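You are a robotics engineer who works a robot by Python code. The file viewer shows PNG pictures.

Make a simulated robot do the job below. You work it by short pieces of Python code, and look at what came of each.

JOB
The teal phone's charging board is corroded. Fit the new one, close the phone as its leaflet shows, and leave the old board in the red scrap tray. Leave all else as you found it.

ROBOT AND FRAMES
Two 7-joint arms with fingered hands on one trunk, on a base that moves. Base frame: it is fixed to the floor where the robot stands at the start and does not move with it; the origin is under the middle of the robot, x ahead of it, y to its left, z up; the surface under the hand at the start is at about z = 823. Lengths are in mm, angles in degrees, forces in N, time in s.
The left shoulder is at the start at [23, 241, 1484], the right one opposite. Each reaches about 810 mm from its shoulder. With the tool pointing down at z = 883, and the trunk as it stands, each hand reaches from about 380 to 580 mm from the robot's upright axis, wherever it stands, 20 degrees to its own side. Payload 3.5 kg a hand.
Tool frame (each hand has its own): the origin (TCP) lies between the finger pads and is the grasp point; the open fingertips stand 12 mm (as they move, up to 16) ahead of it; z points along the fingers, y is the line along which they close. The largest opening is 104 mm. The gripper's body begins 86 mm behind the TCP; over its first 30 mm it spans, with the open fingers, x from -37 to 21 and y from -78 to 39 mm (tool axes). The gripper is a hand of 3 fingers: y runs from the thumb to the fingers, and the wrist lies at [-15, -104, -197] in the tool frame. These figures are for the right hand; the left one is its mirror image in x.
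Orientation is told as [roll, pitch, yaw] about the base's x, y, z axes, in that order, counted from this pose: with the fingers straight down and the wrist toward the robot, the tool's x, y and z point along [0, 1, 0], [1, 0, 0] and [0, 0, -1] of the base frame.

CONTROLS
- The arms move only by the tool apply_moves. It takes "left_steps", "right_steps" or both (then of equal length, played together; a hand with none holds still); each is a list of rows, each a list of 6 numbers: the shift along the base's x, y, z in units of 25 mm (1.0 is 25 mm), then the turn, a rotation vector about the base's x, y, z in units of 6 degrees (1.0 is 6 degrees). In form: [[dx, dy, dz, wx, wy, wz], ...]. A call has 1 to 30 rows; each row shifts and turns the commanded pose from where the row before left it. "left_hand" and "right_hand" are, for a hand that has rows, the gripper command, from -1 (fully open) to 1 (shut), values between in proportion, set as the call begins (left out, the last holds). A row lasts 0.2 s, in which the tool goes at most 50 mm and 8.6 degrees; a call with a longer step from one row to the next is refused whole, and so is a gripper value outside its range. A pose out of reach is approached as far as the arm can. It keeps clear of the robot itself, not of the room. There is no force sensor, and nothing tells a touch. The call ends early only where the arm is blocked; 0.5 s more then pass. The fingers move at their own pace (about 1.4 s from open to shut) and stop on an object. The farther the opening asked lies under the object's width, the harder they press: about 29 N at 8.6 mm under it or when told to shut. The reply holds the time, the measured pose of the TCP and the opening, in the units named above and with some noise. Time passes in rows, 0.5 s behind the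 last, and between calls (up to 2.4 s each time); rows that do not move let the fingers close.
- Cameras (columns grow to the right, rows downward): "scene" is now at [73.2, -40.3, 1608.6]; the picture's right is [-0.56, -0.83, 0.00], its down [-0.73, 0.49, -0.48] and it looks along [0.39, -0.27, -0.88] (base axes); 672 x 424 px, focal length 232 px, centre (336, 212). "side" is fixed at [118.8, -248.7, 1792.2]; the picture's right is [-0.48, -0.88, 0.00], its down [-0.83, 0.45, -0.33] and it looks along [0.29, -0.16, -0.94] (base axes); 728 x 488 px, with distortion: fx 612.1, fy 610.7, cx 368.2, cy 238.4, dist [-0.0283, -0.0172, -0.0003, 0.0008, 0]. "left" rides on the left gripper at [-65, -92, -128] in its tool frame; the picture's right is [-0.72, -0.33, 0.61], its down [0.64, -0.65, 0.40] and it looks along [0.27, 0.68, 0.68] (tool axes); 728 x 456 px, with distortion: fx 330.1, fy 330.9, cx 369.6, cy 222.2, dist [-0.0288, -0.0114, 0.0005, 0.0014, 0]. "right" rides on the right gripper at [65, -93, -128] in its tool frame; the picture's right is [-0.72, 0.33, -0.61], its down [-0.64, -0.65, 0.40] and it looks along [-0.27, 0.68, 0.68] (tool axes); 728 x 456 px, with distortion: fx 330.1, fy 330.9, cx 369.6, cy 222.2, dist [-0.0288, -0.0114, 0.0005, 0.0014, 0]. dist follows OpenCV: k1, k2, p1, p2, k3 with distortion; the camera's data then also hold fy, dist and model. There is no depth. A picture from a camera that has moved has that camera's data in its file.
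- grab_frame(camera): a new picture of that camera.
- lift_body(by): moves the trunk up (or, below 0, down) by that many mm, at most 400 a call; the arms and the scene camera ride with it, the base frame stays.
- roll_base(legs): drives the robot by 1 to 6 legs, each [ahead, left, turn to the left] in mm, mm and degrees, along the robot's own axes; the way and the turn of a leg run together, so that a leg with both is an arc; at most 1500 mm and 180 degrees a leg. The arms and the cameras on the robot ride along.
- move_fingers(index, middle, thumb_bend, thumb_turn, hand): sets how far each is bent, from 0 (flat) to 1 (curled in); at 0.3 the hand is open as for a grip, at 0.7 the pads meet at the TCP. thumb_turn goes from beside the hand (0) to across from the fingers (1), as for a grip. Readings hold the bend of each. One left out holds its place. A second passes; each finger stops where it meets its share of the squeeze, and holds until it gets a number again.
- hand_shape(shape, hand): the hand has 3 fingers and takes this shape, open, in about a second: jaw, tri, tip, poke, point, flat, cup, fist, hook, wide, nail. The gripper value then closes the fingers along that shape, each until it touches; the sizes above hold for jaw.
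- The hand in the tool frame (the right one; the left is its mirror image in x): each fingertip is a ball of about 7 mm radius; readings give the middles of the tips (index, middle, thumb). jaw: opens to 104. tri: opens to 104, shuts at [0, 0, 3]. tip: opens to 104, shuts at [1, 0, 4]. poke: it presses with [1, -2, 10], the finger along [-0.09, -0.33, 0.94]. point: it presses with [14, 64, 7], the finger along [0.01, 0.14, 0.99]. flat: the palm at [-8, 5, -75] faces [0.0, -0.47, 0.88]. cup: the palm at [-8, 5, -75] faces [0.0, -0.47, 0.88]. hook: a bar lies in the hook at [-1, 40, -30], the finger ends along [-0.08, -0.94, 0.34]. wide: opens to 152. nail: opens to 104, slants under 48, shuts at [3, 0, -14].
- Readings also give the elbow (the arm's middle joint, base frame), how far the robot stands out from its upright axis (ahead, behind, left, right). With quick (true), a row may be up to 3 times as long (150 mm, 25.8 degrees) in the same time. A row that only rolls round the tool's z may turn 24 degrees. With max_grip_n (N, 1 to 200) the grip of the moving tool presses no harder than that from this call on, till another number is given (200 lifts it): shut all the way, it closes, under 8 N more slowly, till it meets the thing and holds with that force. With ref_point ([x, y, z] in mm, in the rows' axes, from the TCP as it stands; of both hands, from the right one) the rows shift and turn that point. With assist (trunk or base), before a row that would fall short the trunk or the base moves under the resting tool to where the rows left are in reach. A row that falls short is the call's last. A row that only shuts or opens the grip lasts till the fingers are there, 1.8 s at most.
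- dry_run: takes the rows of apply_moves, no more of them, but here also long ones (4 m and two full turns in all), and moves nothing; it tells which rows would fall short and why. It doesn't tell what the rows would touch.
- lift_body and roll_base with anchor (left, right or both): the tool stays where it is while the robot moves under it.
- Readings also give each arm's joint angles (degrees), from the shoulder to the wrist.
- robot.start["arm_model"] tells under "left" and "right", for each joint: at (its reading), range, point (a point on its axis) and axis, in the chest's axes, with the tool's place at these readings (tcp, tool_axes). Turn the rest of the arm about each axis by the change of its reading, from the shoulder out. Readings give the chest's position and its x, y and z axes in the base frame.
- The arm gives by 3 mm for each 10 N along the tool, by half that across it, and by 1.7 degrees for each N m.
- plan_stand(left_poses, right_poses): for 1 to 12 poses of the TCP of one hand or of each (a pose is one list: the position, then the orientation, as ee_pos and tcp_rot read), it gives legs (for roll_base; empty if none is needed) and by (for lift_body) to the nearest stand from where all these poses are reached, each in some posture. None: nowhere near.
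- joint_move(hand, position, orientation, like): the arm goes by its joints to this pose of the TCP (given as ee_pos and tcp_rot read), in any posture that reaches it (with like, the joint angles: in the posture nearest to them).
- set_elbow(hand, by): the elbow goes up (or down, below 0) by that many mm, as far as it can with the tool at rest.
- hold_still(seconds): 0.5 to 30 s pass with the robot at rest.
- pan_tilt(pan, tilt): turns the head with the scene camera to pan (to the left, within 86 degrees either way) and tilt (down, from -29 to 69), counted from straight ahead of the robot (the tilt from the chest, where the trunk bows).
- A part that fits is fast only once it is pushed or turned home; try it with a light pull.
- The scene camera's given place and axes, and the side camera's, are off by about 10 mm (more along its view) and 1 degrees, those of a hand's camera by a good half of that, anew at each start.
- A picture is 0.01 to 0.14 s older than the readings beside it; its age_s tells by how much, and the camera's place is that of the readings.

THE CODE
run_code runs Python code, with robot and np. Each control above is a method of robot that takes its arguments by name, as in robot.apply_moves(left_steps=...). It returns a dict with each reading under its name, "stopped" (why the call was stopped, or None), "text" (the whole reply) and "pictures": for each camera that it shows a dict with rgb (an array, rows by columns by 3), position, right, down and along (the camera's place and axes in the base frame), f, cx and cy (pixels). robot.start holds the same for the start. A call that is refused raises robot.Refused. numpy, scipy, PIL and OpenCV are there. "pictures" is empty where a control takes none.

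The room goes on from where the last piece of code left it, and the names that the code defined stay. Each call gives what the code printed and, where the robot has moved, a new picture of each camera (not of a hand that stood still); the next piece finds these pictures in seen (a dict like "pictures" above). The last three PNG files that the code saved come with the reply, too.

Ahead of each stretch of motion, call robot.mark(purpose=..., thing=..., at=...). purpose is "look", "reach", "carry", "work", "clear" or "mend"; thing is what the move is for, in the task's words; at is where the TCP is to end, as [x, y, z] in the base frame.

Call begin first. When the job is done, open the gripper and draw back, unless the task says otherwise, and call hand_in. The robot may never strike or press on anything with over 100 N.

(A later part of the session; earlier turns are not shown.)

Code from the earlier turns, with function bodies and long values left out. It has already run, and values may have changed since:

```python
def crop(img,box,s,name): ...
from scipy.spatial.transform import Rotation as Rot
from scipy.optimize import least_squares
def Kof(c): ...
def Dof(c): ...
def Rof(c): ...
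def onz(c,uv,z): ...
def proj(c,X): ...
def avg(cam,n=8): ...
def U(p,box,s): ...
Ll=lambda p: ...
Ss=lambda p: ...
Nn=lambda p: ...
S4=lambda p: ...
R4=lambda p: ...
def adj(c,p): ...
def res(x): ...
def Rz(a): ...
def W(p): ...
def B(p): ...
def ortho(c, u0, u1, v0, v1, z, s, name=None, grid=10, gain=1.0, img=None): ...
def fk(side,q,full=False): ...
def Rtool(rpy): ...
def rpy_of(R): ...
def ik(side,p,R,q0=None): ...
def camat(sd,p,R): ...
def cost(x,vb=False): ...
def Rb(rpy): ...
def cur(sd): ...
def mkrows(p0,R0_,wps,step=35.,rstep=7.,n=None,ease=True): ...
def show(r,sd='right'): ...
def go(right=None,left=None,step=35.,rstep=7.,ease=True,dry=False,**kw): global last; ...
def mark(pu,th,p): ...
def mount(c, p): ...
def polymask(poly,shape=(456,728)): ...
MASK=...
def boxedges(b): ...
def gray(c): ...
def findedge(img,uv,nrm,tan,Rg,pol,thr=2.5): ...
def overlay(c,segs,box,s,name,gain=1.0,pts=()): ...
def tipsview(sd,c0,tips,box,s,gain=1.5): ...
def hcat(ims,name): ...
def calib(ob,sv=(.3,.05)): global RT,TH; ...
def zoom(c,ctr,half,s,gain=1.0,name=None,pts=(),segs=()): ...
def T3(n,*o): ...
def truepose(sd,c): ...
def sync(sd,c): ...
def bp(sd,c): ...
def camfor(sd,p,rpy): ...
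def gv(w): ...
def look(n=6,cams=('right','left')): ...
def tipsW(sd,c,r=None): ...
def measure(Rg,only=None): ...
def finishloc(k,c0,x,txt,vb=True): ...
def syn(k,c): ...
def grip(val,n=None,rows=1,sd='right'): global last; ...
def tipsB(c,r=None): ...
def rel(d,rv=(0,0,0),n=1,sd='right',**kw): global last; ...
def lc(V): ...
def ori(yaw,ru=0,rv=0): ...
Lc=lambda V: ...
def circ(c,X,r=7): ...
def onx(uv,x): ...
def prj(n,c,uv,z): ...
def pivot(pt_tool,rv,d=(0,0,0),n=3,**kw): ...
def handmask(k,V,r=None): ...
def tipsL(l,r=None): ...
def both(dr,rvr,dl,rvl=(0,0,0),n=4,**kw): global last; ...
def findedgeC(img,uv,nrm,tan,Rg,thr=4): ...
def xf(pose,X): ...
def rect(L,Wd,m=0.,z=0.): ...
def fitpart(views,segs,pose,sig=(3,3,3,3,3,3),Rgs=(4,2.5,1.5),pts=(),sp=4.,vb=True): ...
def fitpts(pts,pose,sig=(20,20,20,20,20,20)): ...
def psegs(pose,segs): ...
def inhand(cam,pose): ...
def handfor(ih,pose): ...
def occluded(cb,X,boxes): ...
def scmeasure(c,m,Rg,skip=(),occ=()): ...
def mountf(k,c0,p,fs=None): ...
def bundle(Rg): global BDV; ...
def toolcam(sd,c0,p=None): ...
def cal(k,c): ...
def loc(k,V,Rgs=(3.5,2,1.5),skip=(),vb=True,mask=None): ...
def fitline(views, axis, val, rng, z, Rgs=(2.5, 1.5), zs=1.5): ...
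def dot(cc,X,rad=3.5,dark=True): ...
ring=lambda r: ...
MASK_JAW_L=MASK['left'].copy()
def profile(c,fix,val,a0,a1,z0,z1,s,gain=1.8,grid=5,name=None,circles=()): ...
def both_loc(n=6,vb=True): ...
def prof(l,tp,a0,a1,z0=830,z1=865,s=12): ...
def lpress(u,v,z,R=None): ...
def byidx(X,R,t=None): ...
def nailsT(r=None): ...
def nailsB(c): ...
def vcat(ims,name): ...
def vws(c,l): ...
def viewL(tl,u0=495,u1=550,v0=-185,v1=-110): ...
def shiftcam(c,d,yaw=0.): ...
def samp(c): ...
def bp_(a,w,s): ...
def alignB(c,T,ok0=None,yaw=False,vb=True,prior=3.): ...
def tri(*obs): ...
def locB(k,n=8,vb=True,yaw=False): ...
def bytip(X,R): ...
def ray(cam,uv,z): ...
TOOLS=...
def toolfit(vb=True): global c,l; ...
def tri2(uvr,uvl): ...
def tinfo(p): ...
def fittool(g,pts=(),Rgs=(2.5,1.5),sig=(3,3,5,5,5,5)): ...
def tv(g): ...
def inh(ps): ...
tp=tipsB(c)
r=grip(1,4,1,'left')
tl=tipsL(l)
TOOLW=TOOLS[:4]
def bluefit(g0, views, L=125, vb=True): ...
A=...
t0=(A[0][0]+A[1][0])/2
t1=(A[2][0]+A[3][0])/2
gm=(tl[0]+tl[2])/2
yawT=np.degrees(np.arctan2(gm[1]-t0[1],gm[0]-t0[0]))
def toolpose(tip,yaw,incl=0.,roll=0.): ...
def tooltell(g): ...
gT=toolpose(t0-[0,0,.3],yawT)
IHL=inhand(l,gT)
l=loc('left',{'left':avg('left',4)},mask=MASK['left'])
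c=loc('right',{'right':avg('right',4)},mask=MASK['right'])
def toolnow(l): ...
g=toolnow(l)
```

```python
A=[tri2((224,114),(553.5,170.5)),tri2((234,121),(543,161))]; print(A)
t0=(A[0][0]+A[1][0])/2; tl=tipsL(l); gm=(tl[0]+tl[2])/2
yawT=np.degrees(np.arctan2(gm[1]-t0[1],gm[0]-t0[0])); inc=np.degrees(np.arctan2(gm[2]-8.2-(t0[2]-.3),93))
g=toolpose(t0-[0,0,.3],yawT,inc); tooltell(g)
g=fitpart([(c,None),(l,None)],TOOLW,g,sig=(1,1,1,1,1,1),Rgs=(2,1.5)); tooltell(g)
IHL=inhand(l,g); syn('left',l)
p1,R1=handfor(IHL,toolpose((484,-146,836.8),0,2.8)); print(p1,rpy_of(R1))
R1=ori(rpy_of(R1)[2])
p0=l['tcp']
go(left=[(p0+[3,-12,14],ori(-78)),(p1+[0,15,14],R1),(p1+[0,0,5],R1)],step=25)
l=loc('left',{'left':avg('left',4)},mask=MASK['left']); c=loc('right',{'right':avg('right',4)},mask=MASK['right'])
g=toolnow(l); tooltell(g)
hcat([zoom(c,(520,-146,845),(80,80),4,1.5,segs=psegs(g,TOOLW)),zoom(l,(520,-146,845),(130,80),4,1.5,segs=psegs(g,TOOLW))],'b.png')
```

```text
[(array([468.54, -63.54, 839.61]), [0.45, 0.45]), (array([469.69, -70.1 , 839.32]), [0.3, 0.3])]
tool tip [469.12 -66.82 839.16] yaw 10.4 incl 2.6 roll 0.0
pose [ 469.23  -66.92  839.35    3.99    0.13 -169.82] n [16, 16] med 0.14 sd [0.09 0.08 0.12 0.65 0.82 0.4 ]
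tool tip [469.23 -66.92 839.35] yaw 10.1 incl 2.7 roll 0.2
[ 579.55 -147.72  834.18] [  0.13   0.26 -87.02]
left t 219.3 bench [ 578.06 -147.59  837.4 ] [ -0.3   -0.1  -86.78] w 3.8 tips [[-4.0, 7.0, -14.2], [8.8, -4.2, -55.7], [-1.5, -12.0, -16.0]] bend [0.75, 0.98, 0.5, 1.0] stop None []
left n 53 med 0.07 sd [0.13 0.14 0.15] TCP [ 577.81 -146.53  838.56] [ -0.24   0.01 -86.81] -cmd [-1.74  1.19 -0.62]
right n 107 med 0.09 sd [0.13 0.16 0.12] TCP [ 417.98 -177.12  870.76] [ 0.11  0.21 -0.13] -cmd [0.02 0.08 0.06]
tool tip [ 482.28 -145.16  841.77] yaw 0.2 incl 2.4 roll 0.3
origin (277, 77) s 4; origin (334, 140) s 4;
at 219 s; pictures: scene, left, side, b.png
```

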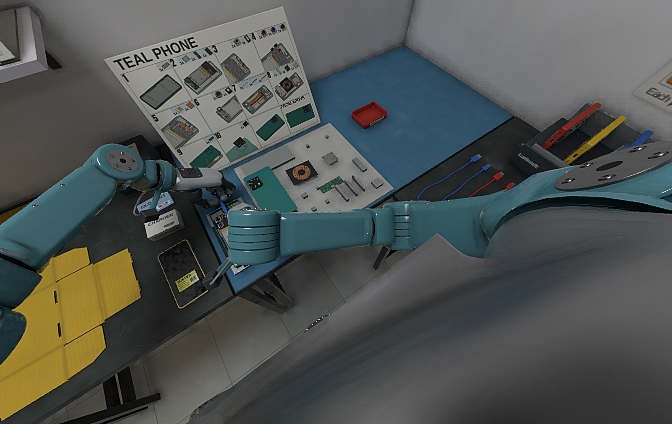

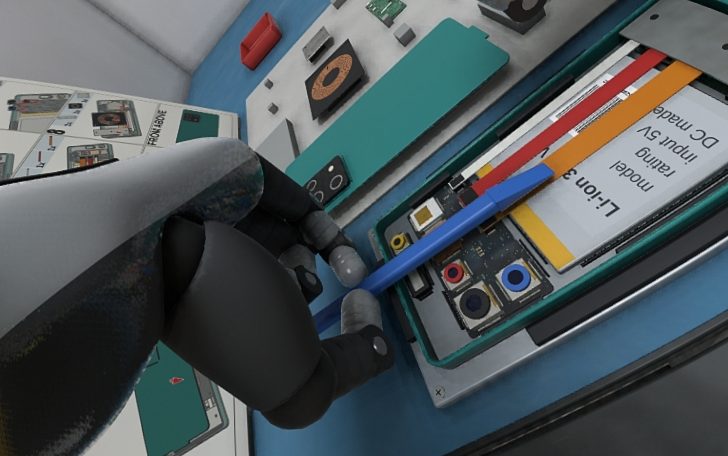

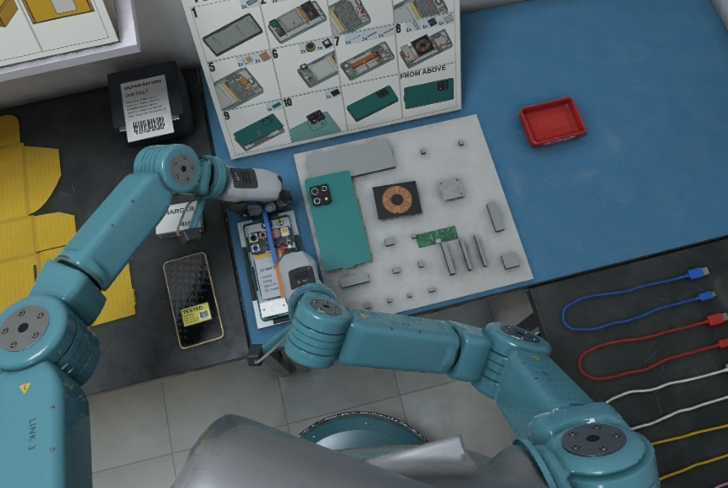

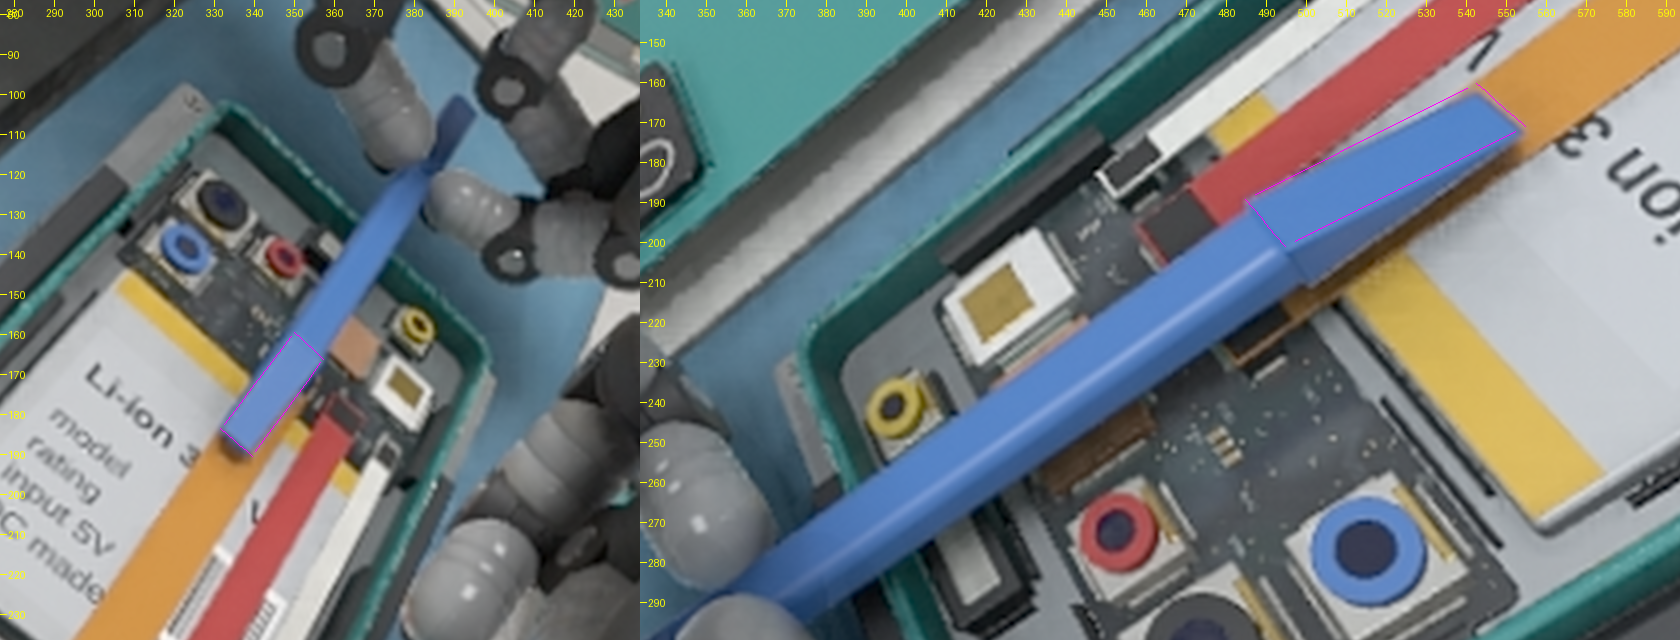

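```python
rel((0.5,0,-4.8),sd='left')
grip(gv(20),4,1,'left')
l=loc('left',{'left':avg('left',4)},mask=MASK['left']); c=loc('right',{'right':avg('right',4)},mask=MASK['right'])
g=fitpart([(c,None),(l,None)],TOOLW,toolpose((482.8,-145.2,836.5),0,2.9),sig=(2,2,1,2,2,2),Rgs=(4,2,1.5)); tooltell(g)
hcat([zoom(c,(520,-146,845),(80,80),4,1.5,segs=psegs(g,TOOLW)),zoom(l,(520,-146,845),(130,80),4,1.5,segs=psegs(g,TOOLW))],'b.png')
```

```text
left t 220.0 bench [ 578.55 -146.32  834.1 ] [ -0.2    0.   -86.78] w 3.8 tips [[-4.0, 7.0, -14.2], [8.8, -4.2, -55.7], [-1.5, -12.0, -16.0]] bend [0.75, 0.98, 0.5, 1.0] stop None []
left t 221.2 bench [ 578.48 -146.44  834.1 ] [ -0.2    0.   -86.78] w 19.6 tips [[-3.3, 16.9, -12.9], [9.2, -4.1, -48.6], [-2.2, -18.3, -15.2]] bend [0.72, 0.94, 0.5, 1.0] stop None []
left n 52 med 0.06 sd [0.12 0.14 0.14] TCP [ 578.66 -146.81  834.64] [ -0.21   0.01 -86.78] -cmd [-1.38  0.91  0.26]
right n 106 med 0.09 sd [0.13 0.16 0.12] TCP [ 418.   -177.26  870.63] [ 0.11  0.22 -0.14] -cmd [ 0.04 -0.07 -0.07]
pose [ 483.17 -145.24  836.36   -5.16    0.39  180.78] n [9, 7] med 0.26 sd [0.07 0.16 0.2  0.91 1.7  0.71]
tool tip [ 483.17 -145.24  836.36] yaw 0.9 incl 3.3 roll 0.3
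origin (277, 77) s 4; origin (332, 136) s 4;
at 221 s; pictures: scene, left, side, b.png
```

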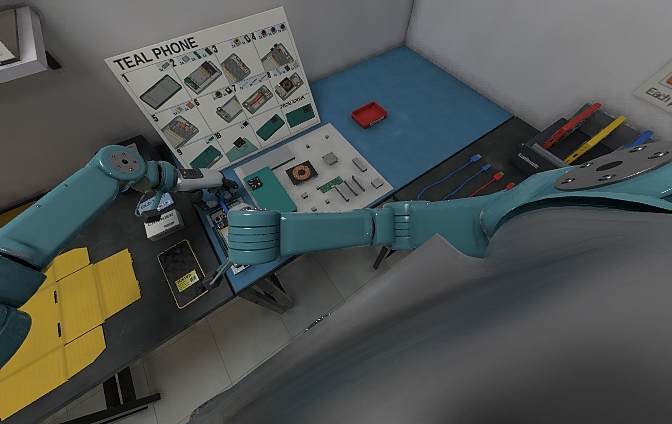

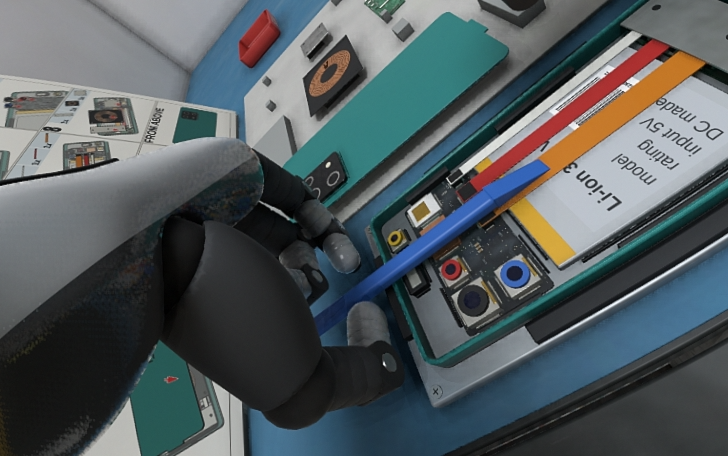

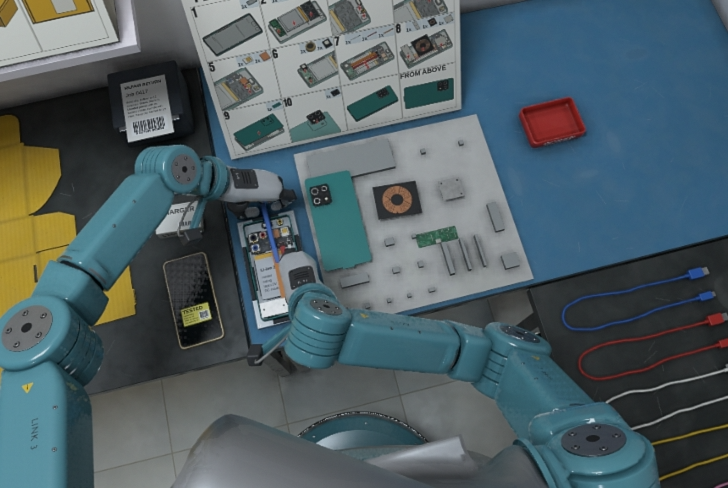

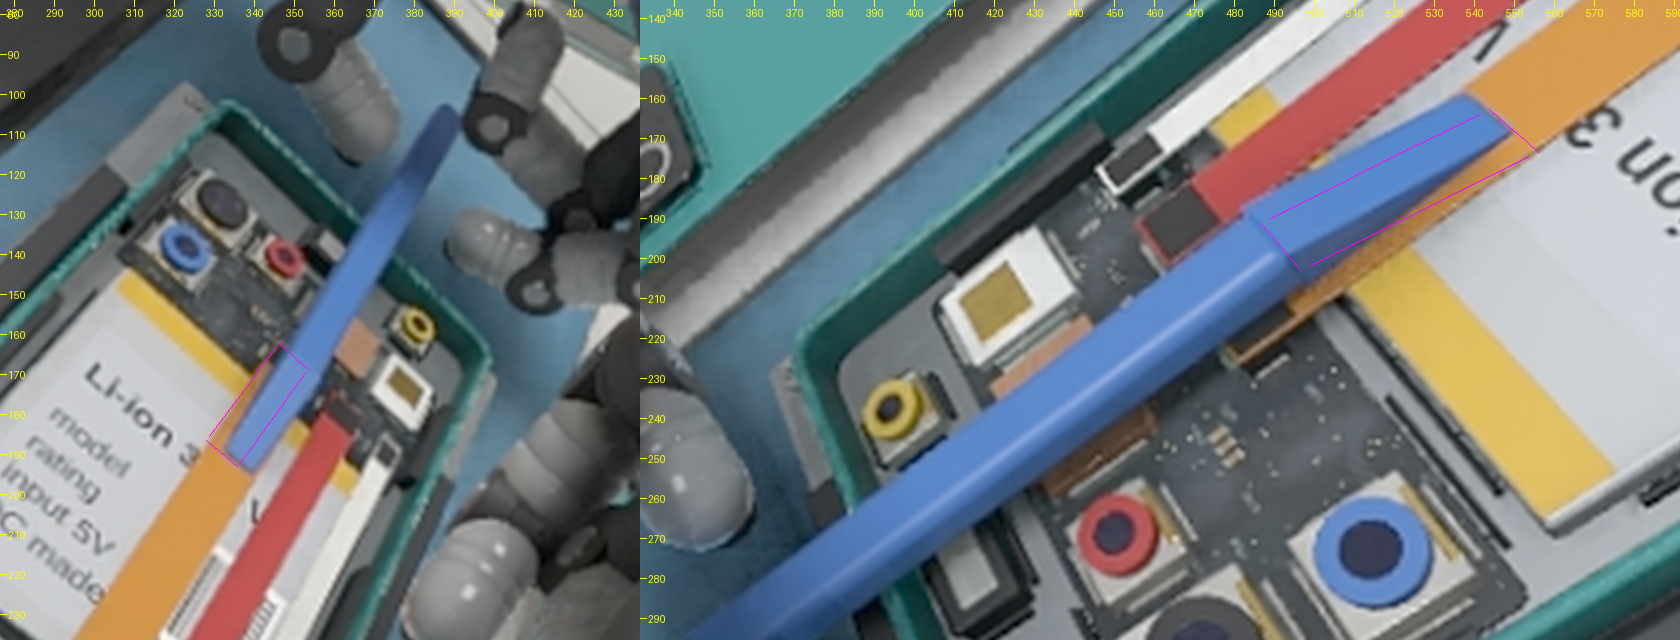

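```python
l=loc('left',{'left':avg('left',8)},mask=MASK['left']); c=loc('right',{'right':avg('right',8)},mask=MASK['right'])
hcat([zoom(c,(343,178),(24,24),13,1.3),zoom(l,(518,185),(42,28),10,1.3)],'a.png')
hcat([zoom(c,(380,120),(24,24),13,1.3),zoom(l,(345,305),(42,28),10,1.3)],'b.png')
```

```text
left n 52 med 0.06 sd [0.12 0.14 0.14] TCP [ 578.66 -146.81  834.64] [ -0.21   0.01 -86.78] -cmd [-1.38  0.9   0.26]
right n 106 med 0.09 sd [0.13 0.16 0.12] TCP [ 418.   -177.26  870.63] [ 0.11  0.22 -0.14] -cmd [ 0.04 -0.07 -0.07]
origin (319, 154) s 13; origin (476, 157) s 10; origin (356, 96) s 13; origin (303, 277) s 10;
at 221 s; pictures: a.png, b.png
```

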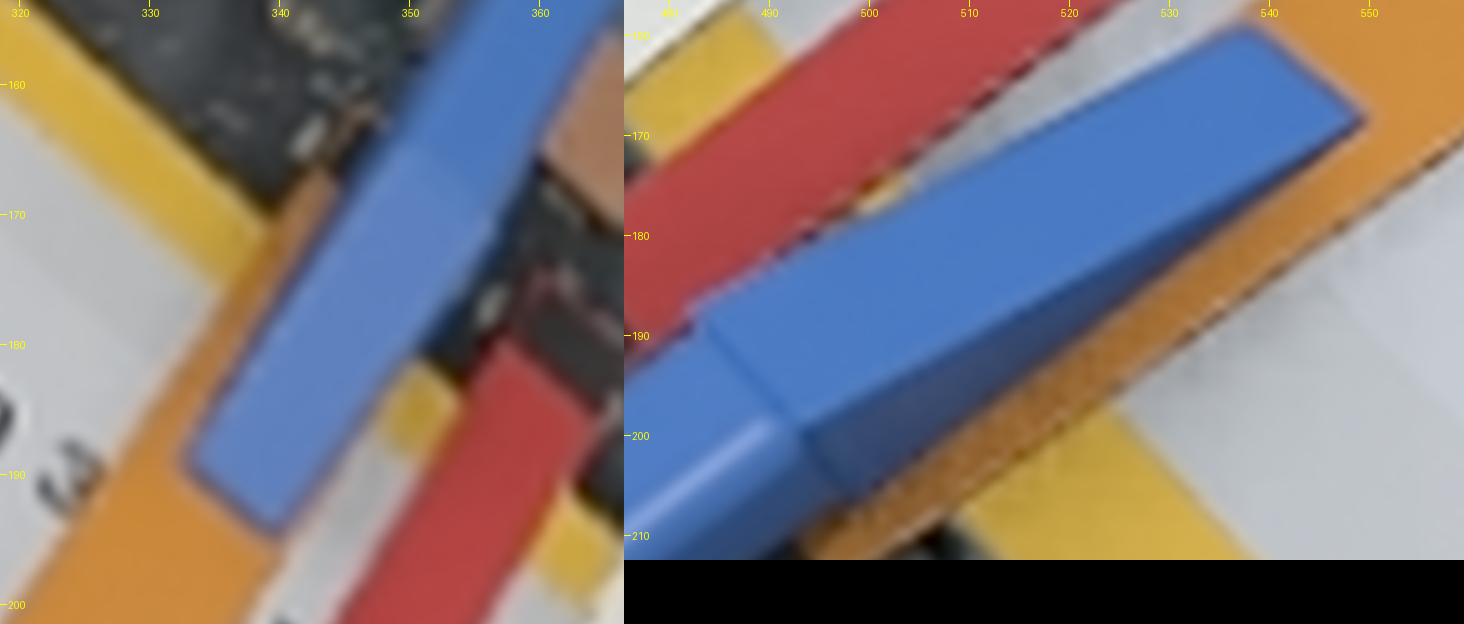

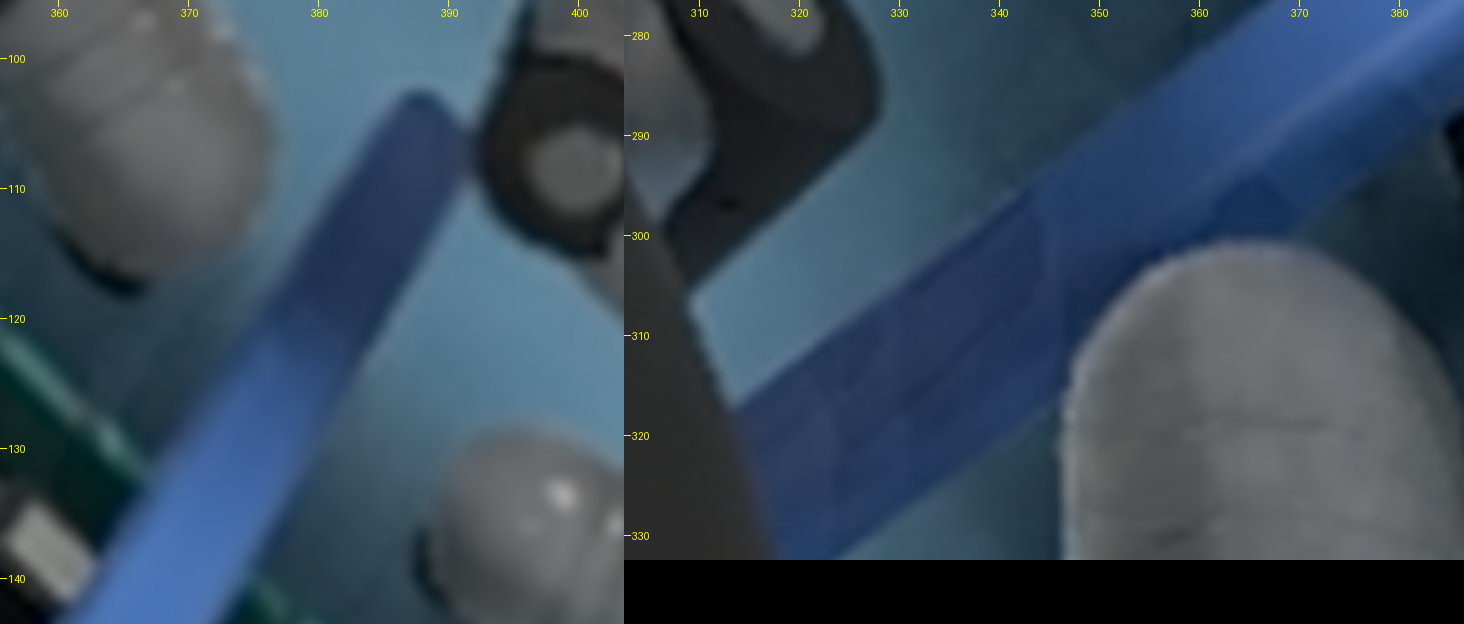

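```python
from scipy.spatial import ConvexHull
from scipy.ndimage import map_coordinates
def barpts(x):
    r=1.3; o=[]
    for cy,cz,a0 in((3.5-r,7-r,0),(-3.5+r,7-r,90),(-3.5+r,r,180),(3.5-r,r,270)):
        for a in(0,30,60,90): o.append((x,cy+r*np.cos(np.radians(a0+a)),cz+r*np.sin(np.radians(a0+a))))
    return o
WEDGE=np.array([(0,y,z) for y in(-3.55,3.55) for z in(0,.3)]+[(-24,y,z) for y in(-3.55,3.55) for z in(0,7)])
BAR=np.array(barpts(-24)+barpts(-127))
def blu(im): im=im.astype(np.float32); s=im.sum(-1)+30; return (im[...,2]-im[...,1])/s*3   # tool ~0.5
def silsegs(cam,g):
    out=[]
    for P in(WEDGE,BAR):
        q=proj(cam,W(xf(g,P))); h=ConvexHull(q).vertices; ctr=q[h].mean(0)
        for a,b in zip(h,np.roll(h,-1)):
            if np.linalg.norm(P[a]-P[b])>4 and not(abs(P[a][0]+24)<.1 and abs(P[b][0]+24)<.1): out.append((P[a],P[b],ctr))
    return out
def silfit(views,g0,Rgs=(7,4,2),sig=(3,3,3,4,4,4),vb=True):
    g=np.array(g0,float); BL=[blu(v['fl']) for v in views]
    for Rg in Rgs:
        ob=[]
        for cam,bl in zip(views,BL):
            X=[];uv=[];nr=[]
            for a,e,ctr in silsegs(cam,g):
                L=np.linalg.norm(e-a)
                for t in np.linspace(.15,.85,3) if L<9 else np.linspace(2/L,1-2/L,int(L/3)):
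                    x=a+(e-a)*t; q=proj(cam,W(xf(g,[x,x+(e-a)/L*.5]))); tan=q[1]-q[0]; tan/=np.linalg.norm(tan); n_=np.array([-tan[1],tan[0]])
                    if n_@(q[0]-ctr)<0: n_=-n_
                    if not(9<q[0,0]<719 and 9<q[0,1]<447): continue
                    s=np.arange(-Rg-2,Rg+2.01,.25); P=q[0]+s[:,None]*n_; b=map_coordinates(bl,[P[:,1],P[:,0]],order=1)
                    d=(b[:-8]-b[8:]); k=np.argmax(d*np.exp(-.5*(s[4:-4]/(1.5*Rg))**2))
                    if d[k]<.14 or b[k]<.36 or k in(0,len(d)-1): continue
                    f=findedgeC(cam['fl'],q[0]+n_*s[k+4],n_,tan,1.2)
                    X.append(x); uv.append(q[0]+n_*(s[k+4]+(f[0] if f else 0))); nr.append(n_)
            if X: ob.append((cam,np.array(X),np.array(uv),np.array(nr)))
        def f(x):
            r=np.concatenate([((proj(c_,W(xf(x,X)))-uv)*nr).sum(1)/.4 for c_,X,uv,nr in ob])
            return np.r_[np.sign(r)*np.sqrt(np.log1p(r*r/2)*2),(x-g0)/sig]
        s=least_squares(f,g); g=s.x
    if vb: print('sil n',[len(o[1]) for o in ob],'med %.2f'%(np.median(np.abs(s.fun[:-6]))*.4),end=' '); tooltell(g)
    return g
def tsegs(cam,g): return [tuple(xf(g,[a,e])) for a,e,_ in silsegs(cam,g)]
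print(tri2((332.3,189),(549.8,168.5)),tri2((339.3,195.2),(537.5,158.3)))
g=silfit([c,l],toolpose((483.2,-148,836.5),1,3.))
hcat([zoom(c,(540,-146,845),(60,70),5,1.5,segs=tsegs(c,g)),zoom(l,(530,-146,845),(135,90),4,1.5,segs=tsegs(l,g))],'b.png')
```

```text
(array([ 483.42, -144.85,  837.2 ]), [0.08, 0.08]) (array([ 483.6 , -151.78,  837.2 ]), [0.22, 0.22])
sil n [81, 79] med 0.26 tool tip [ 483.25 -148.66  836.45] yaw 2.1 incl 2.4 roll -2.0
origin (306, 74) s 5; origin (307, 140) s 4;
at 221 s; pictures: b.png
```

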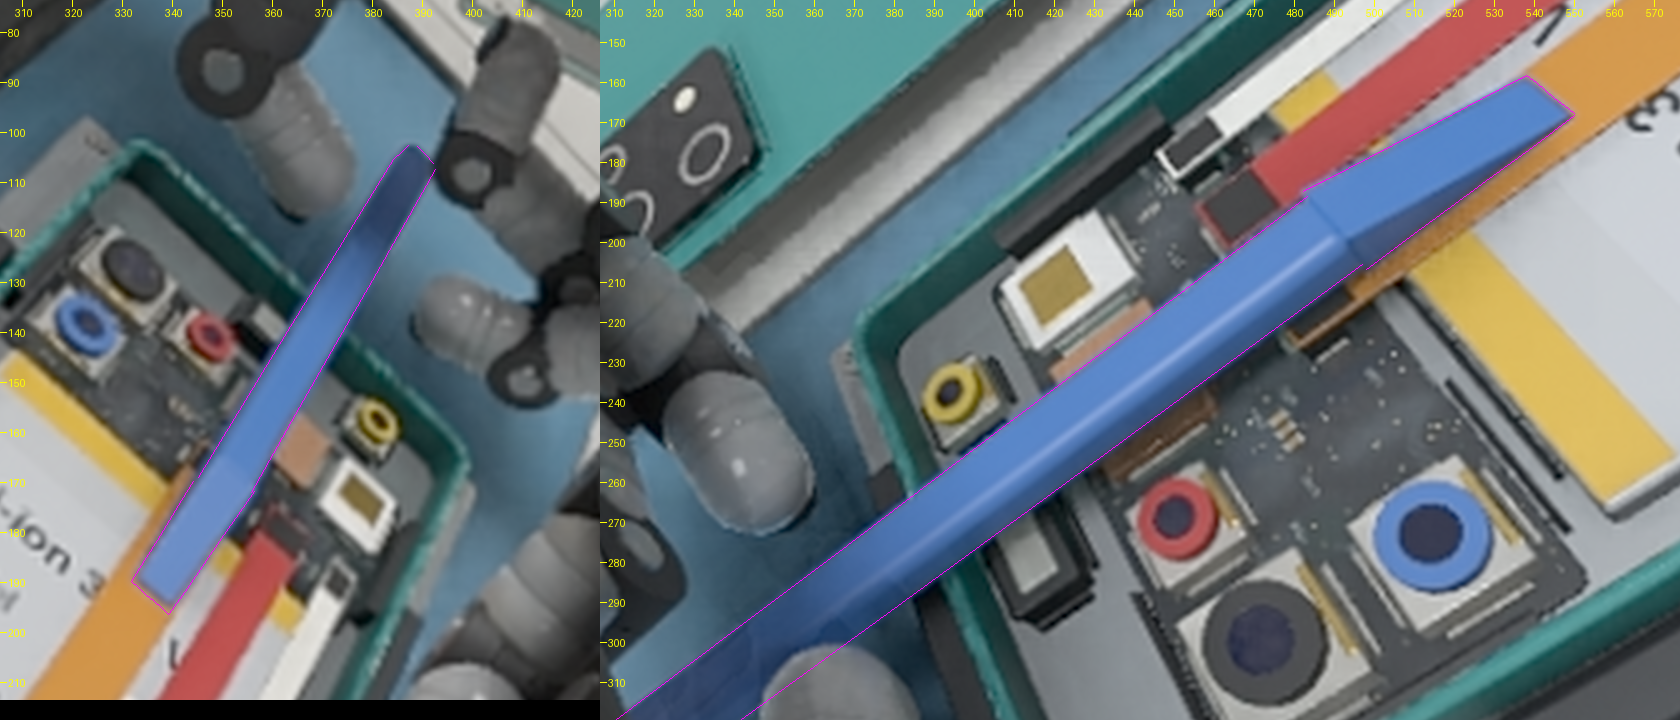

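```python
gT=toolpose((483.3,-148.6,836.5),2.1,2.9); syn('left',l)
RLg=ori(-87.9,0,-2.9)
mark('reach','pry tool',(577.5,-145.2,848.3))
go(left=[((577.5,-145.2,866),RLg)],step=20)
r=robot.hand_shape(shape='jaw',hand='left'); last=r
go(left=[((577.5,-145.2,858),RLg),((577.5,-145.2,848.5),RLg)],step=5,left_hand=gv(34))
l=loc('left',{'left':avg('left',6)},mask=MASK_JAW_L); c=loc('right',{'right':avg('right',6)},mask=MASK['right']); tl=tipsL(l); print(tl)
g=silfit([c,l],gT)
print(((tl-g[:3])@Rot.from_rotvec(np.radians(g[3:])).as_matrix()).round(2))
hcat([zoom(c,(560,-146,845),(60,70),5,1.5,segs=tsegs(c,g)),zoom(l,(550,-146,845),(135,90),4,1.5,segs=tsegs(l,g))],'b.png')
```

```text
left t 222.1 bench [ 576.87 -145.42  864.6 ] [  3.1   -0.1  -87.98] w 19.6 tips [[-3.3, 16.9, -12.9], [8.8, -4.2, -48.3], [-2.2, -18.3, -15.2]] bend [0.72, 0.93, 0.5, 1.0] stop None []
left t 224.6 bench [ 577.68 -146.14  848.6 ] [  2.9   -0.1  -87.98] w 37.2 tips [[-6.3, 22.9, 4.6], [10.6, 23.8, 3.6], [-0.3, -28.7, 3.5]] bend [0.57, 0.57, 0.54, 1.0] stop None []
left n 64 med 0.08 sd [0.13 0.15 0.16] TCP [ 578.3  -145.74  848.88] [  2.97  -0.16 -88.04] -cmd [ 0.8  -0.54  0.38]
right n 107 med 0.10 sd [0.13 0.16 0.12] TCP [ 418.02 -177.26  870.64] [ 0.11  0.22 -0.14] -cmd [ 0.06 -0.07 -0.06]
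[[ 573.03 -168.84  844.02]
 [ 589.88 -169.16  845.9 ]
 [ 577.2  -117.07  845.29]]
sil n [84, 82] med 0.26 tool tip [ 483.2  -148.72  836.21] yaw 2.2 incl 2.5 roll -3.3
[[ -89.24   23.36    5.22]
 [-106.13   24.26    6.41]
 [ -95.47  -28.19    3.25]]
origin (313, 63) s 5; origin (283, 175) s 4;
at 225 s; pictures: scene, left, side, b.png
```

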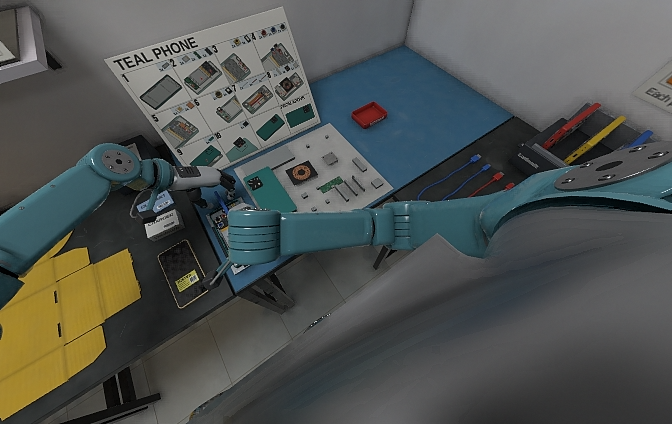

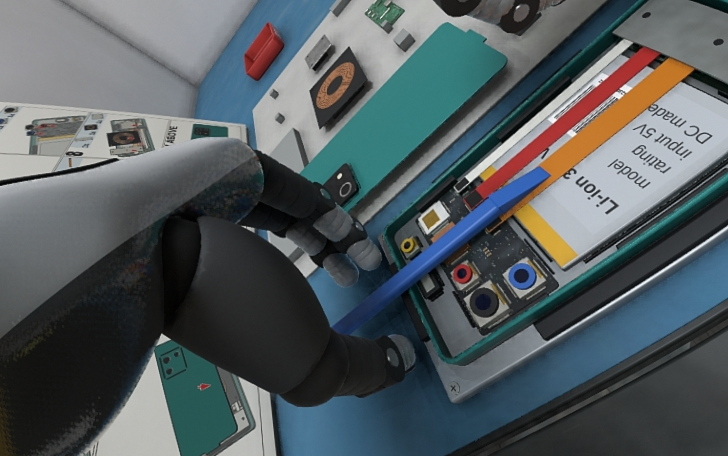

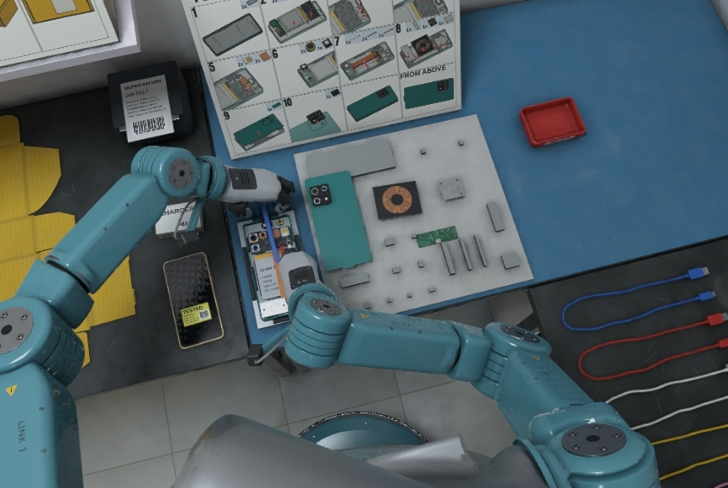

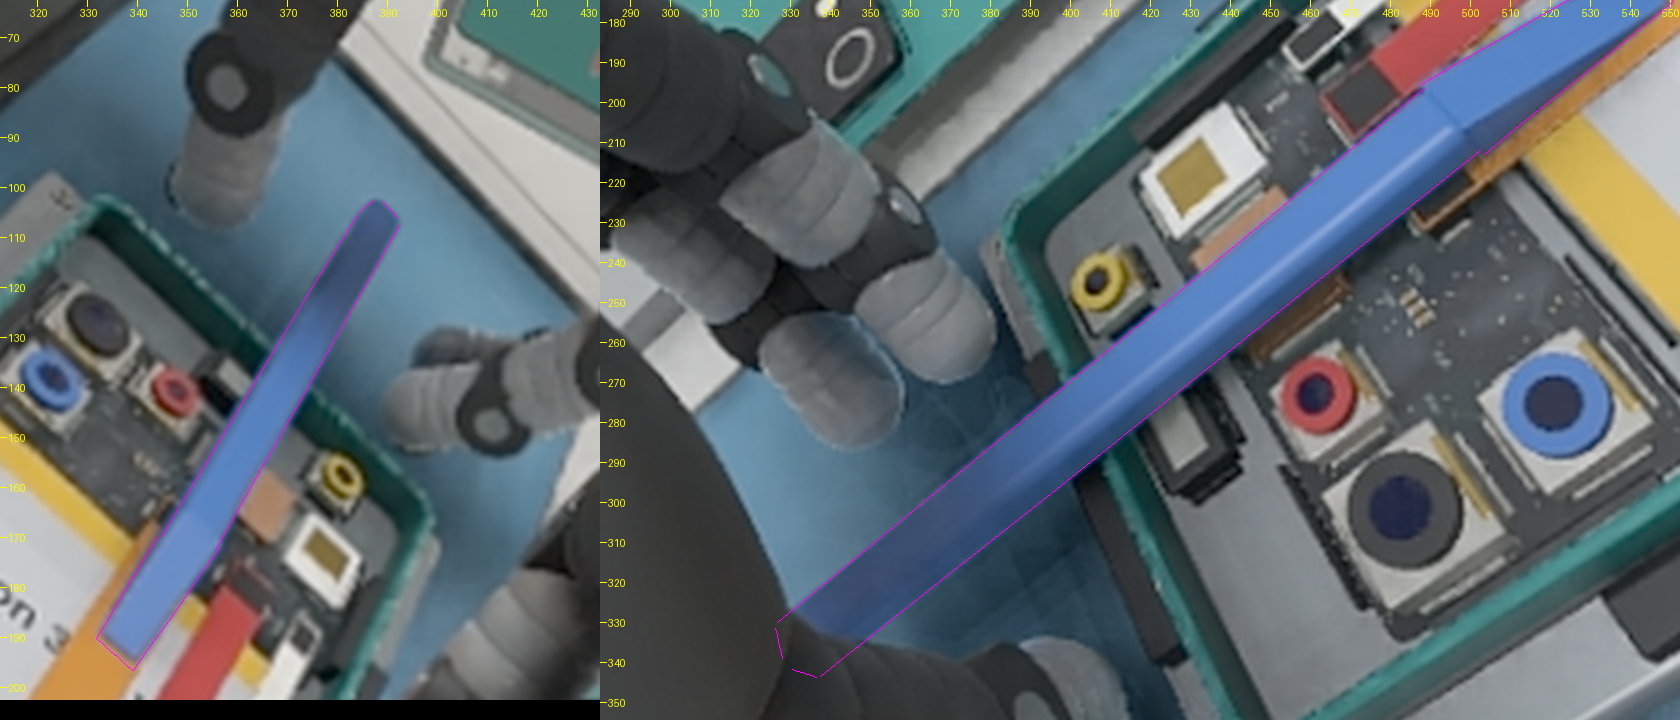

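```python
rel((-.5,.3,-.8),sd='left',left_hand=1.0,max_grip_n=15)
grip(1,15,2,'left')
l=loc('left',{'left':avg('left',6)},mask=MASK_JAW_L); c=loc('right',{'right':avg('right',6)},mask=MASK['right']); tl=tipsL(l); print(tl)
g=silfit([c,l],gT)
def intool(tl,g): print(((tl-g[:3])@Rot.from_rotvec(np.radians(g[3:])).as_matrix()).round(2).tolist())
intool(tl,g)
hcat([zoom(c,(560,-146,845),(60,70),5,1.5,segs=tsegs(c,g)),zoom(l,(550,-146,845),(135,90),4,1.5,segs=tsegs(l,g))],'b.png')
```

```text
left t 226.7 bench [ 577.97 -146.06  848.6 ] [  2.9   -0.1  -87.98] w 2.5 tips [[-7.8, 5.8, 3.9], [10.6, 5.7, 4.1], [-0.3, -12.3, 1.7]] bend [0.7, 0.7, 0.66, 1.0] stop None []
left t 227.1 bench [ 577.97 -146.06  848.6 ] [  2.9   -0.1  -87.98] w 2.6 tips [[-7.5, 5.4, 3.8], [10.6, 5.7, 4.1], [-0.3, -12.3, 1.7]] bend [0.7, 0.7, 0.66, 1.0] stop None []
left n 65 med 0.07 sd [0.14 0.16 0.16] TCP [ 577.27 -145.13  847.82] [  2.99  -0.16 -87.98] -cmd [ 0.27 -0.23  0.12]
right n 108 med 0.10 sd [0.13 0.16 0.12] TCP [ 418.   -177.25  870.63] [ 0.11  0.22 -0.14] -cmd [ 0.04 -0.05 -0.07]
[[ 570.17 -150.79  843.65]
 [ 588.26 -150.45  844.3 ]
 [ 576.63 -132.85  846.07]]
sil n [86, 62] med 0.34 tool tip [ 482.71 -145.04  838.76] yaw 1.7 incl 1.1 roll -5.5
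[[-87.33, 7.93, 4.01], [-105.43, 8.09, 4.33], [-94.35, -9.96, 4.59]]
origin (313, 63) s 5; origin (279, 174) s 4;
at 227 s; pictures: scene, left, side, b.png
```

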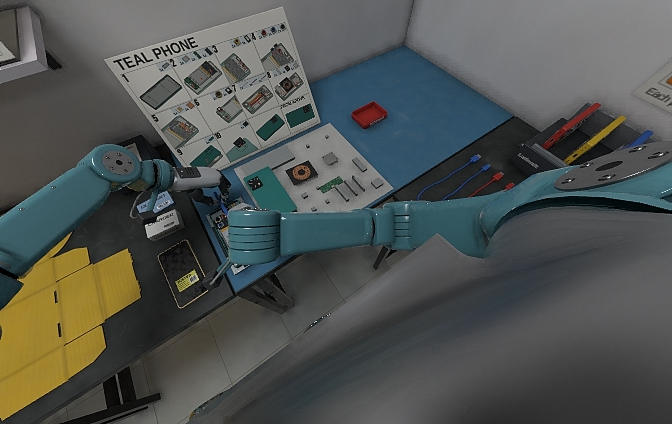

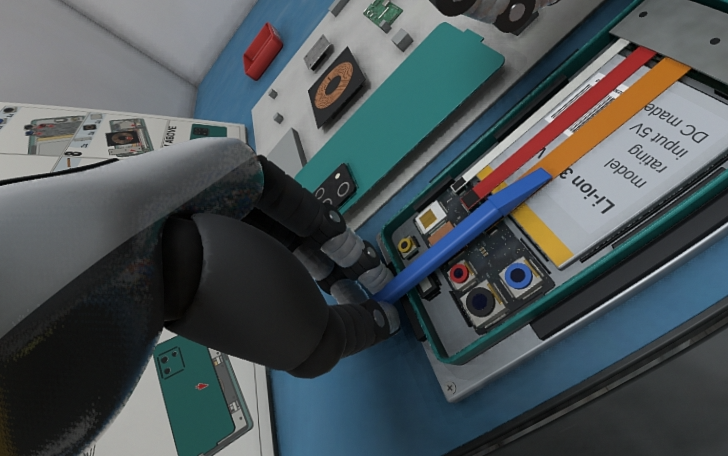

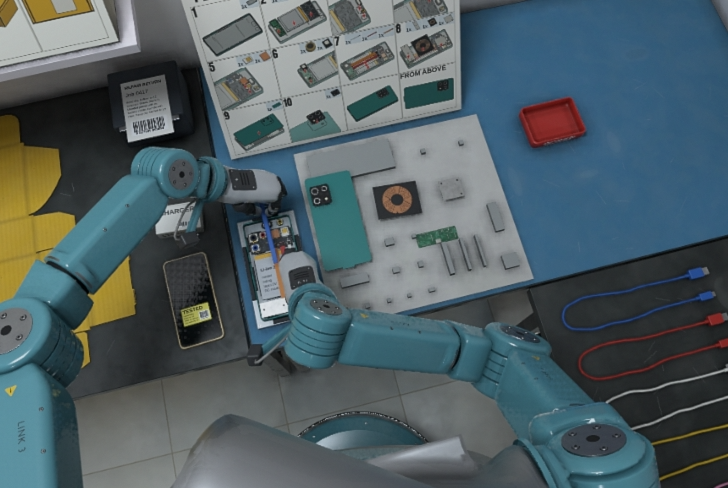

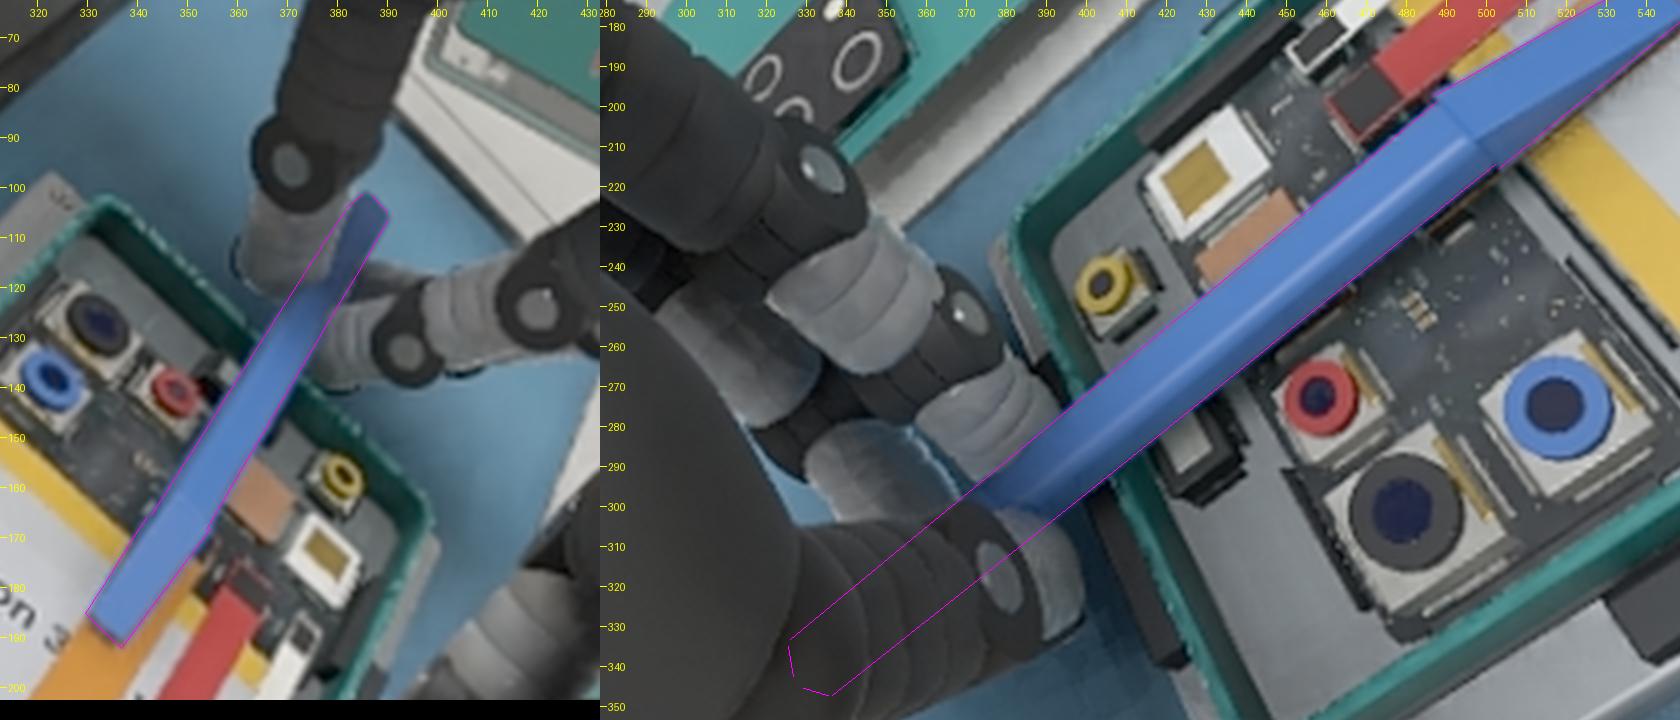

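```python
IHL=inhand(l,g); syn('left',l); syn('right',c); MASK['left']=MASK_JAW_L if 'MASK_NAIL_L' in globals() else (globals().__setitem__('MASK_NAIL_L',MASK['left']) or MASK_JAW_L)
def hf(tip,yaw,incl,roll=0.): return handfor(IHL,toolpose(tip,yaw,incl,roll))
pL,RL=hf((436,-137.4,840.5),0,7,-5.5); print(pL,rpy_of(RL))
RR=ori(0,0,8); pR=np.array([415,-140,866])-RR@np.array([4.5,47,1]); print(pR)
go(right=[(pR,RR)],left=[(l['tcp']+[-5,1,7],l['Rt']),(pL,RL)],dry=True)
```

```text
[ 529.08 -140.22  859.25] [  8.9   -0.2  -89.66]
[ 368.6  -144.5   873.53]
2 every row is in reach
left fingertips at the last pose, as now bent (base frame): [[468.0, -275.0, 854.0], [485.0, -280.0, 857.0], [479.0, -260.0, 857.0]]
right fingertips at the last pose, as now bent (base frame): [[346.0, -236.0, 885.0], [321.0, -241.0, 922.0], [298.0, -224.0, 893.0]]
at 227 s; pictures: scene, side
```

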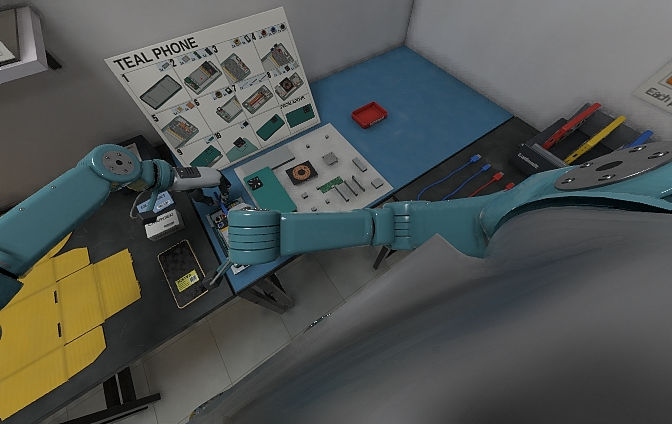

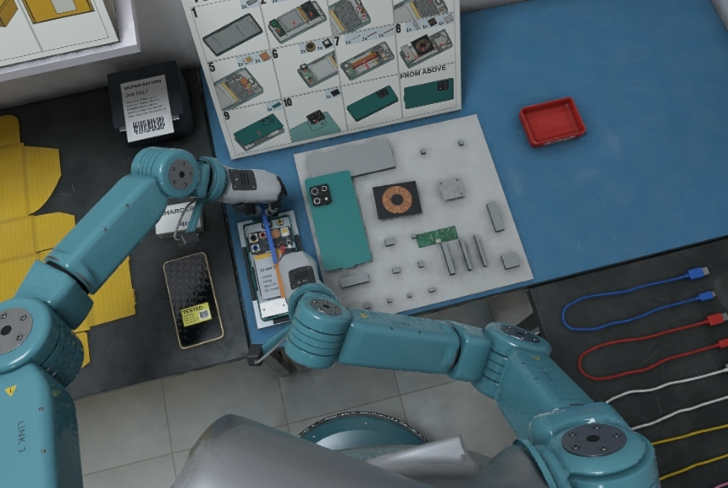

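```python
mark('work','bracket',pL)
go(right=[(pR,RR)],left=[(l['tcp']+[-5,1,7],l['Rt']),(pL,RL)],step=16,right_hand=gv(80))
def look(n=6,tool=True,vb=True):
    global c,l,tp,tl,g
    V={k:avg(k,n) for k in('right','left')}
    c=loc('right',V,vb=vb,mask=handmask('right',V)); l=loc('left',V,vb=vb,mask=MASK['left']); tp=tipsB(c); tl=tipsL(l)
    if vb: print('R idx',tp[0],'th',tp[2])
    if tool: g=silfit([c,l],toolnow(l),vb=vb)
look()
hcat([zoom(c,(430,-140,840),(80,70),5,1.3,segs=tsegs(c,g)),zoom(l,(430,-140,840),(90,70),5,1.3,segs=tsegs(l,g))],'b.png')
```

```text
right t 228.6 bench [ 368.17 -142.07  873.5 ] [ 0.1   7.8  -0.18] w 78.0 tips [[0.5, 47.0, 4.3], [-9.1, -4.1, -46.7], [0.5, -48.2, 3.0]] bend [0.39, 0.93, 0.4, 0.99] stop None []
left t 228.6 bench [ 527.73 -140.73  857.7 ] [  8.5   -0.1  -89.68] w 2.6 tips [[-7.5, 5.4, 3.8], [10.6, 5.7, 4.1], [-0.3, -12.3, 1.7]] bend [0.7, 0.7, 0.66, 1.0] stop None []
right n 59 med 0.07 sd [0.2  0.24 0.32] TCP [ 368.66 -143.15  875.63] [ 0.04  7.8  -0.26] -cmd [0.06 1.35 2.1 ]
left n 85 med 0.04 sd [0.12 0.11 0.1 ] TCP [ 528.17 -140.07  859.58] [  8.46  -0.14 -89.6 ] -cmd [-0.91  0.15  0.33]
R idx [ 414.64 -142.86  864.99] th [ 320.5  -142.44  879.2 ]
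sil n [75, 60] med 0.29 tool tip [ 435.   -137.35  841.58] yaw -0.0 incl 6.3 roll -6.5
origin (287, 141) s 5; origin (463, 91) s 5;
at 229 s; pictures: scene, right, left, side, b.png
```

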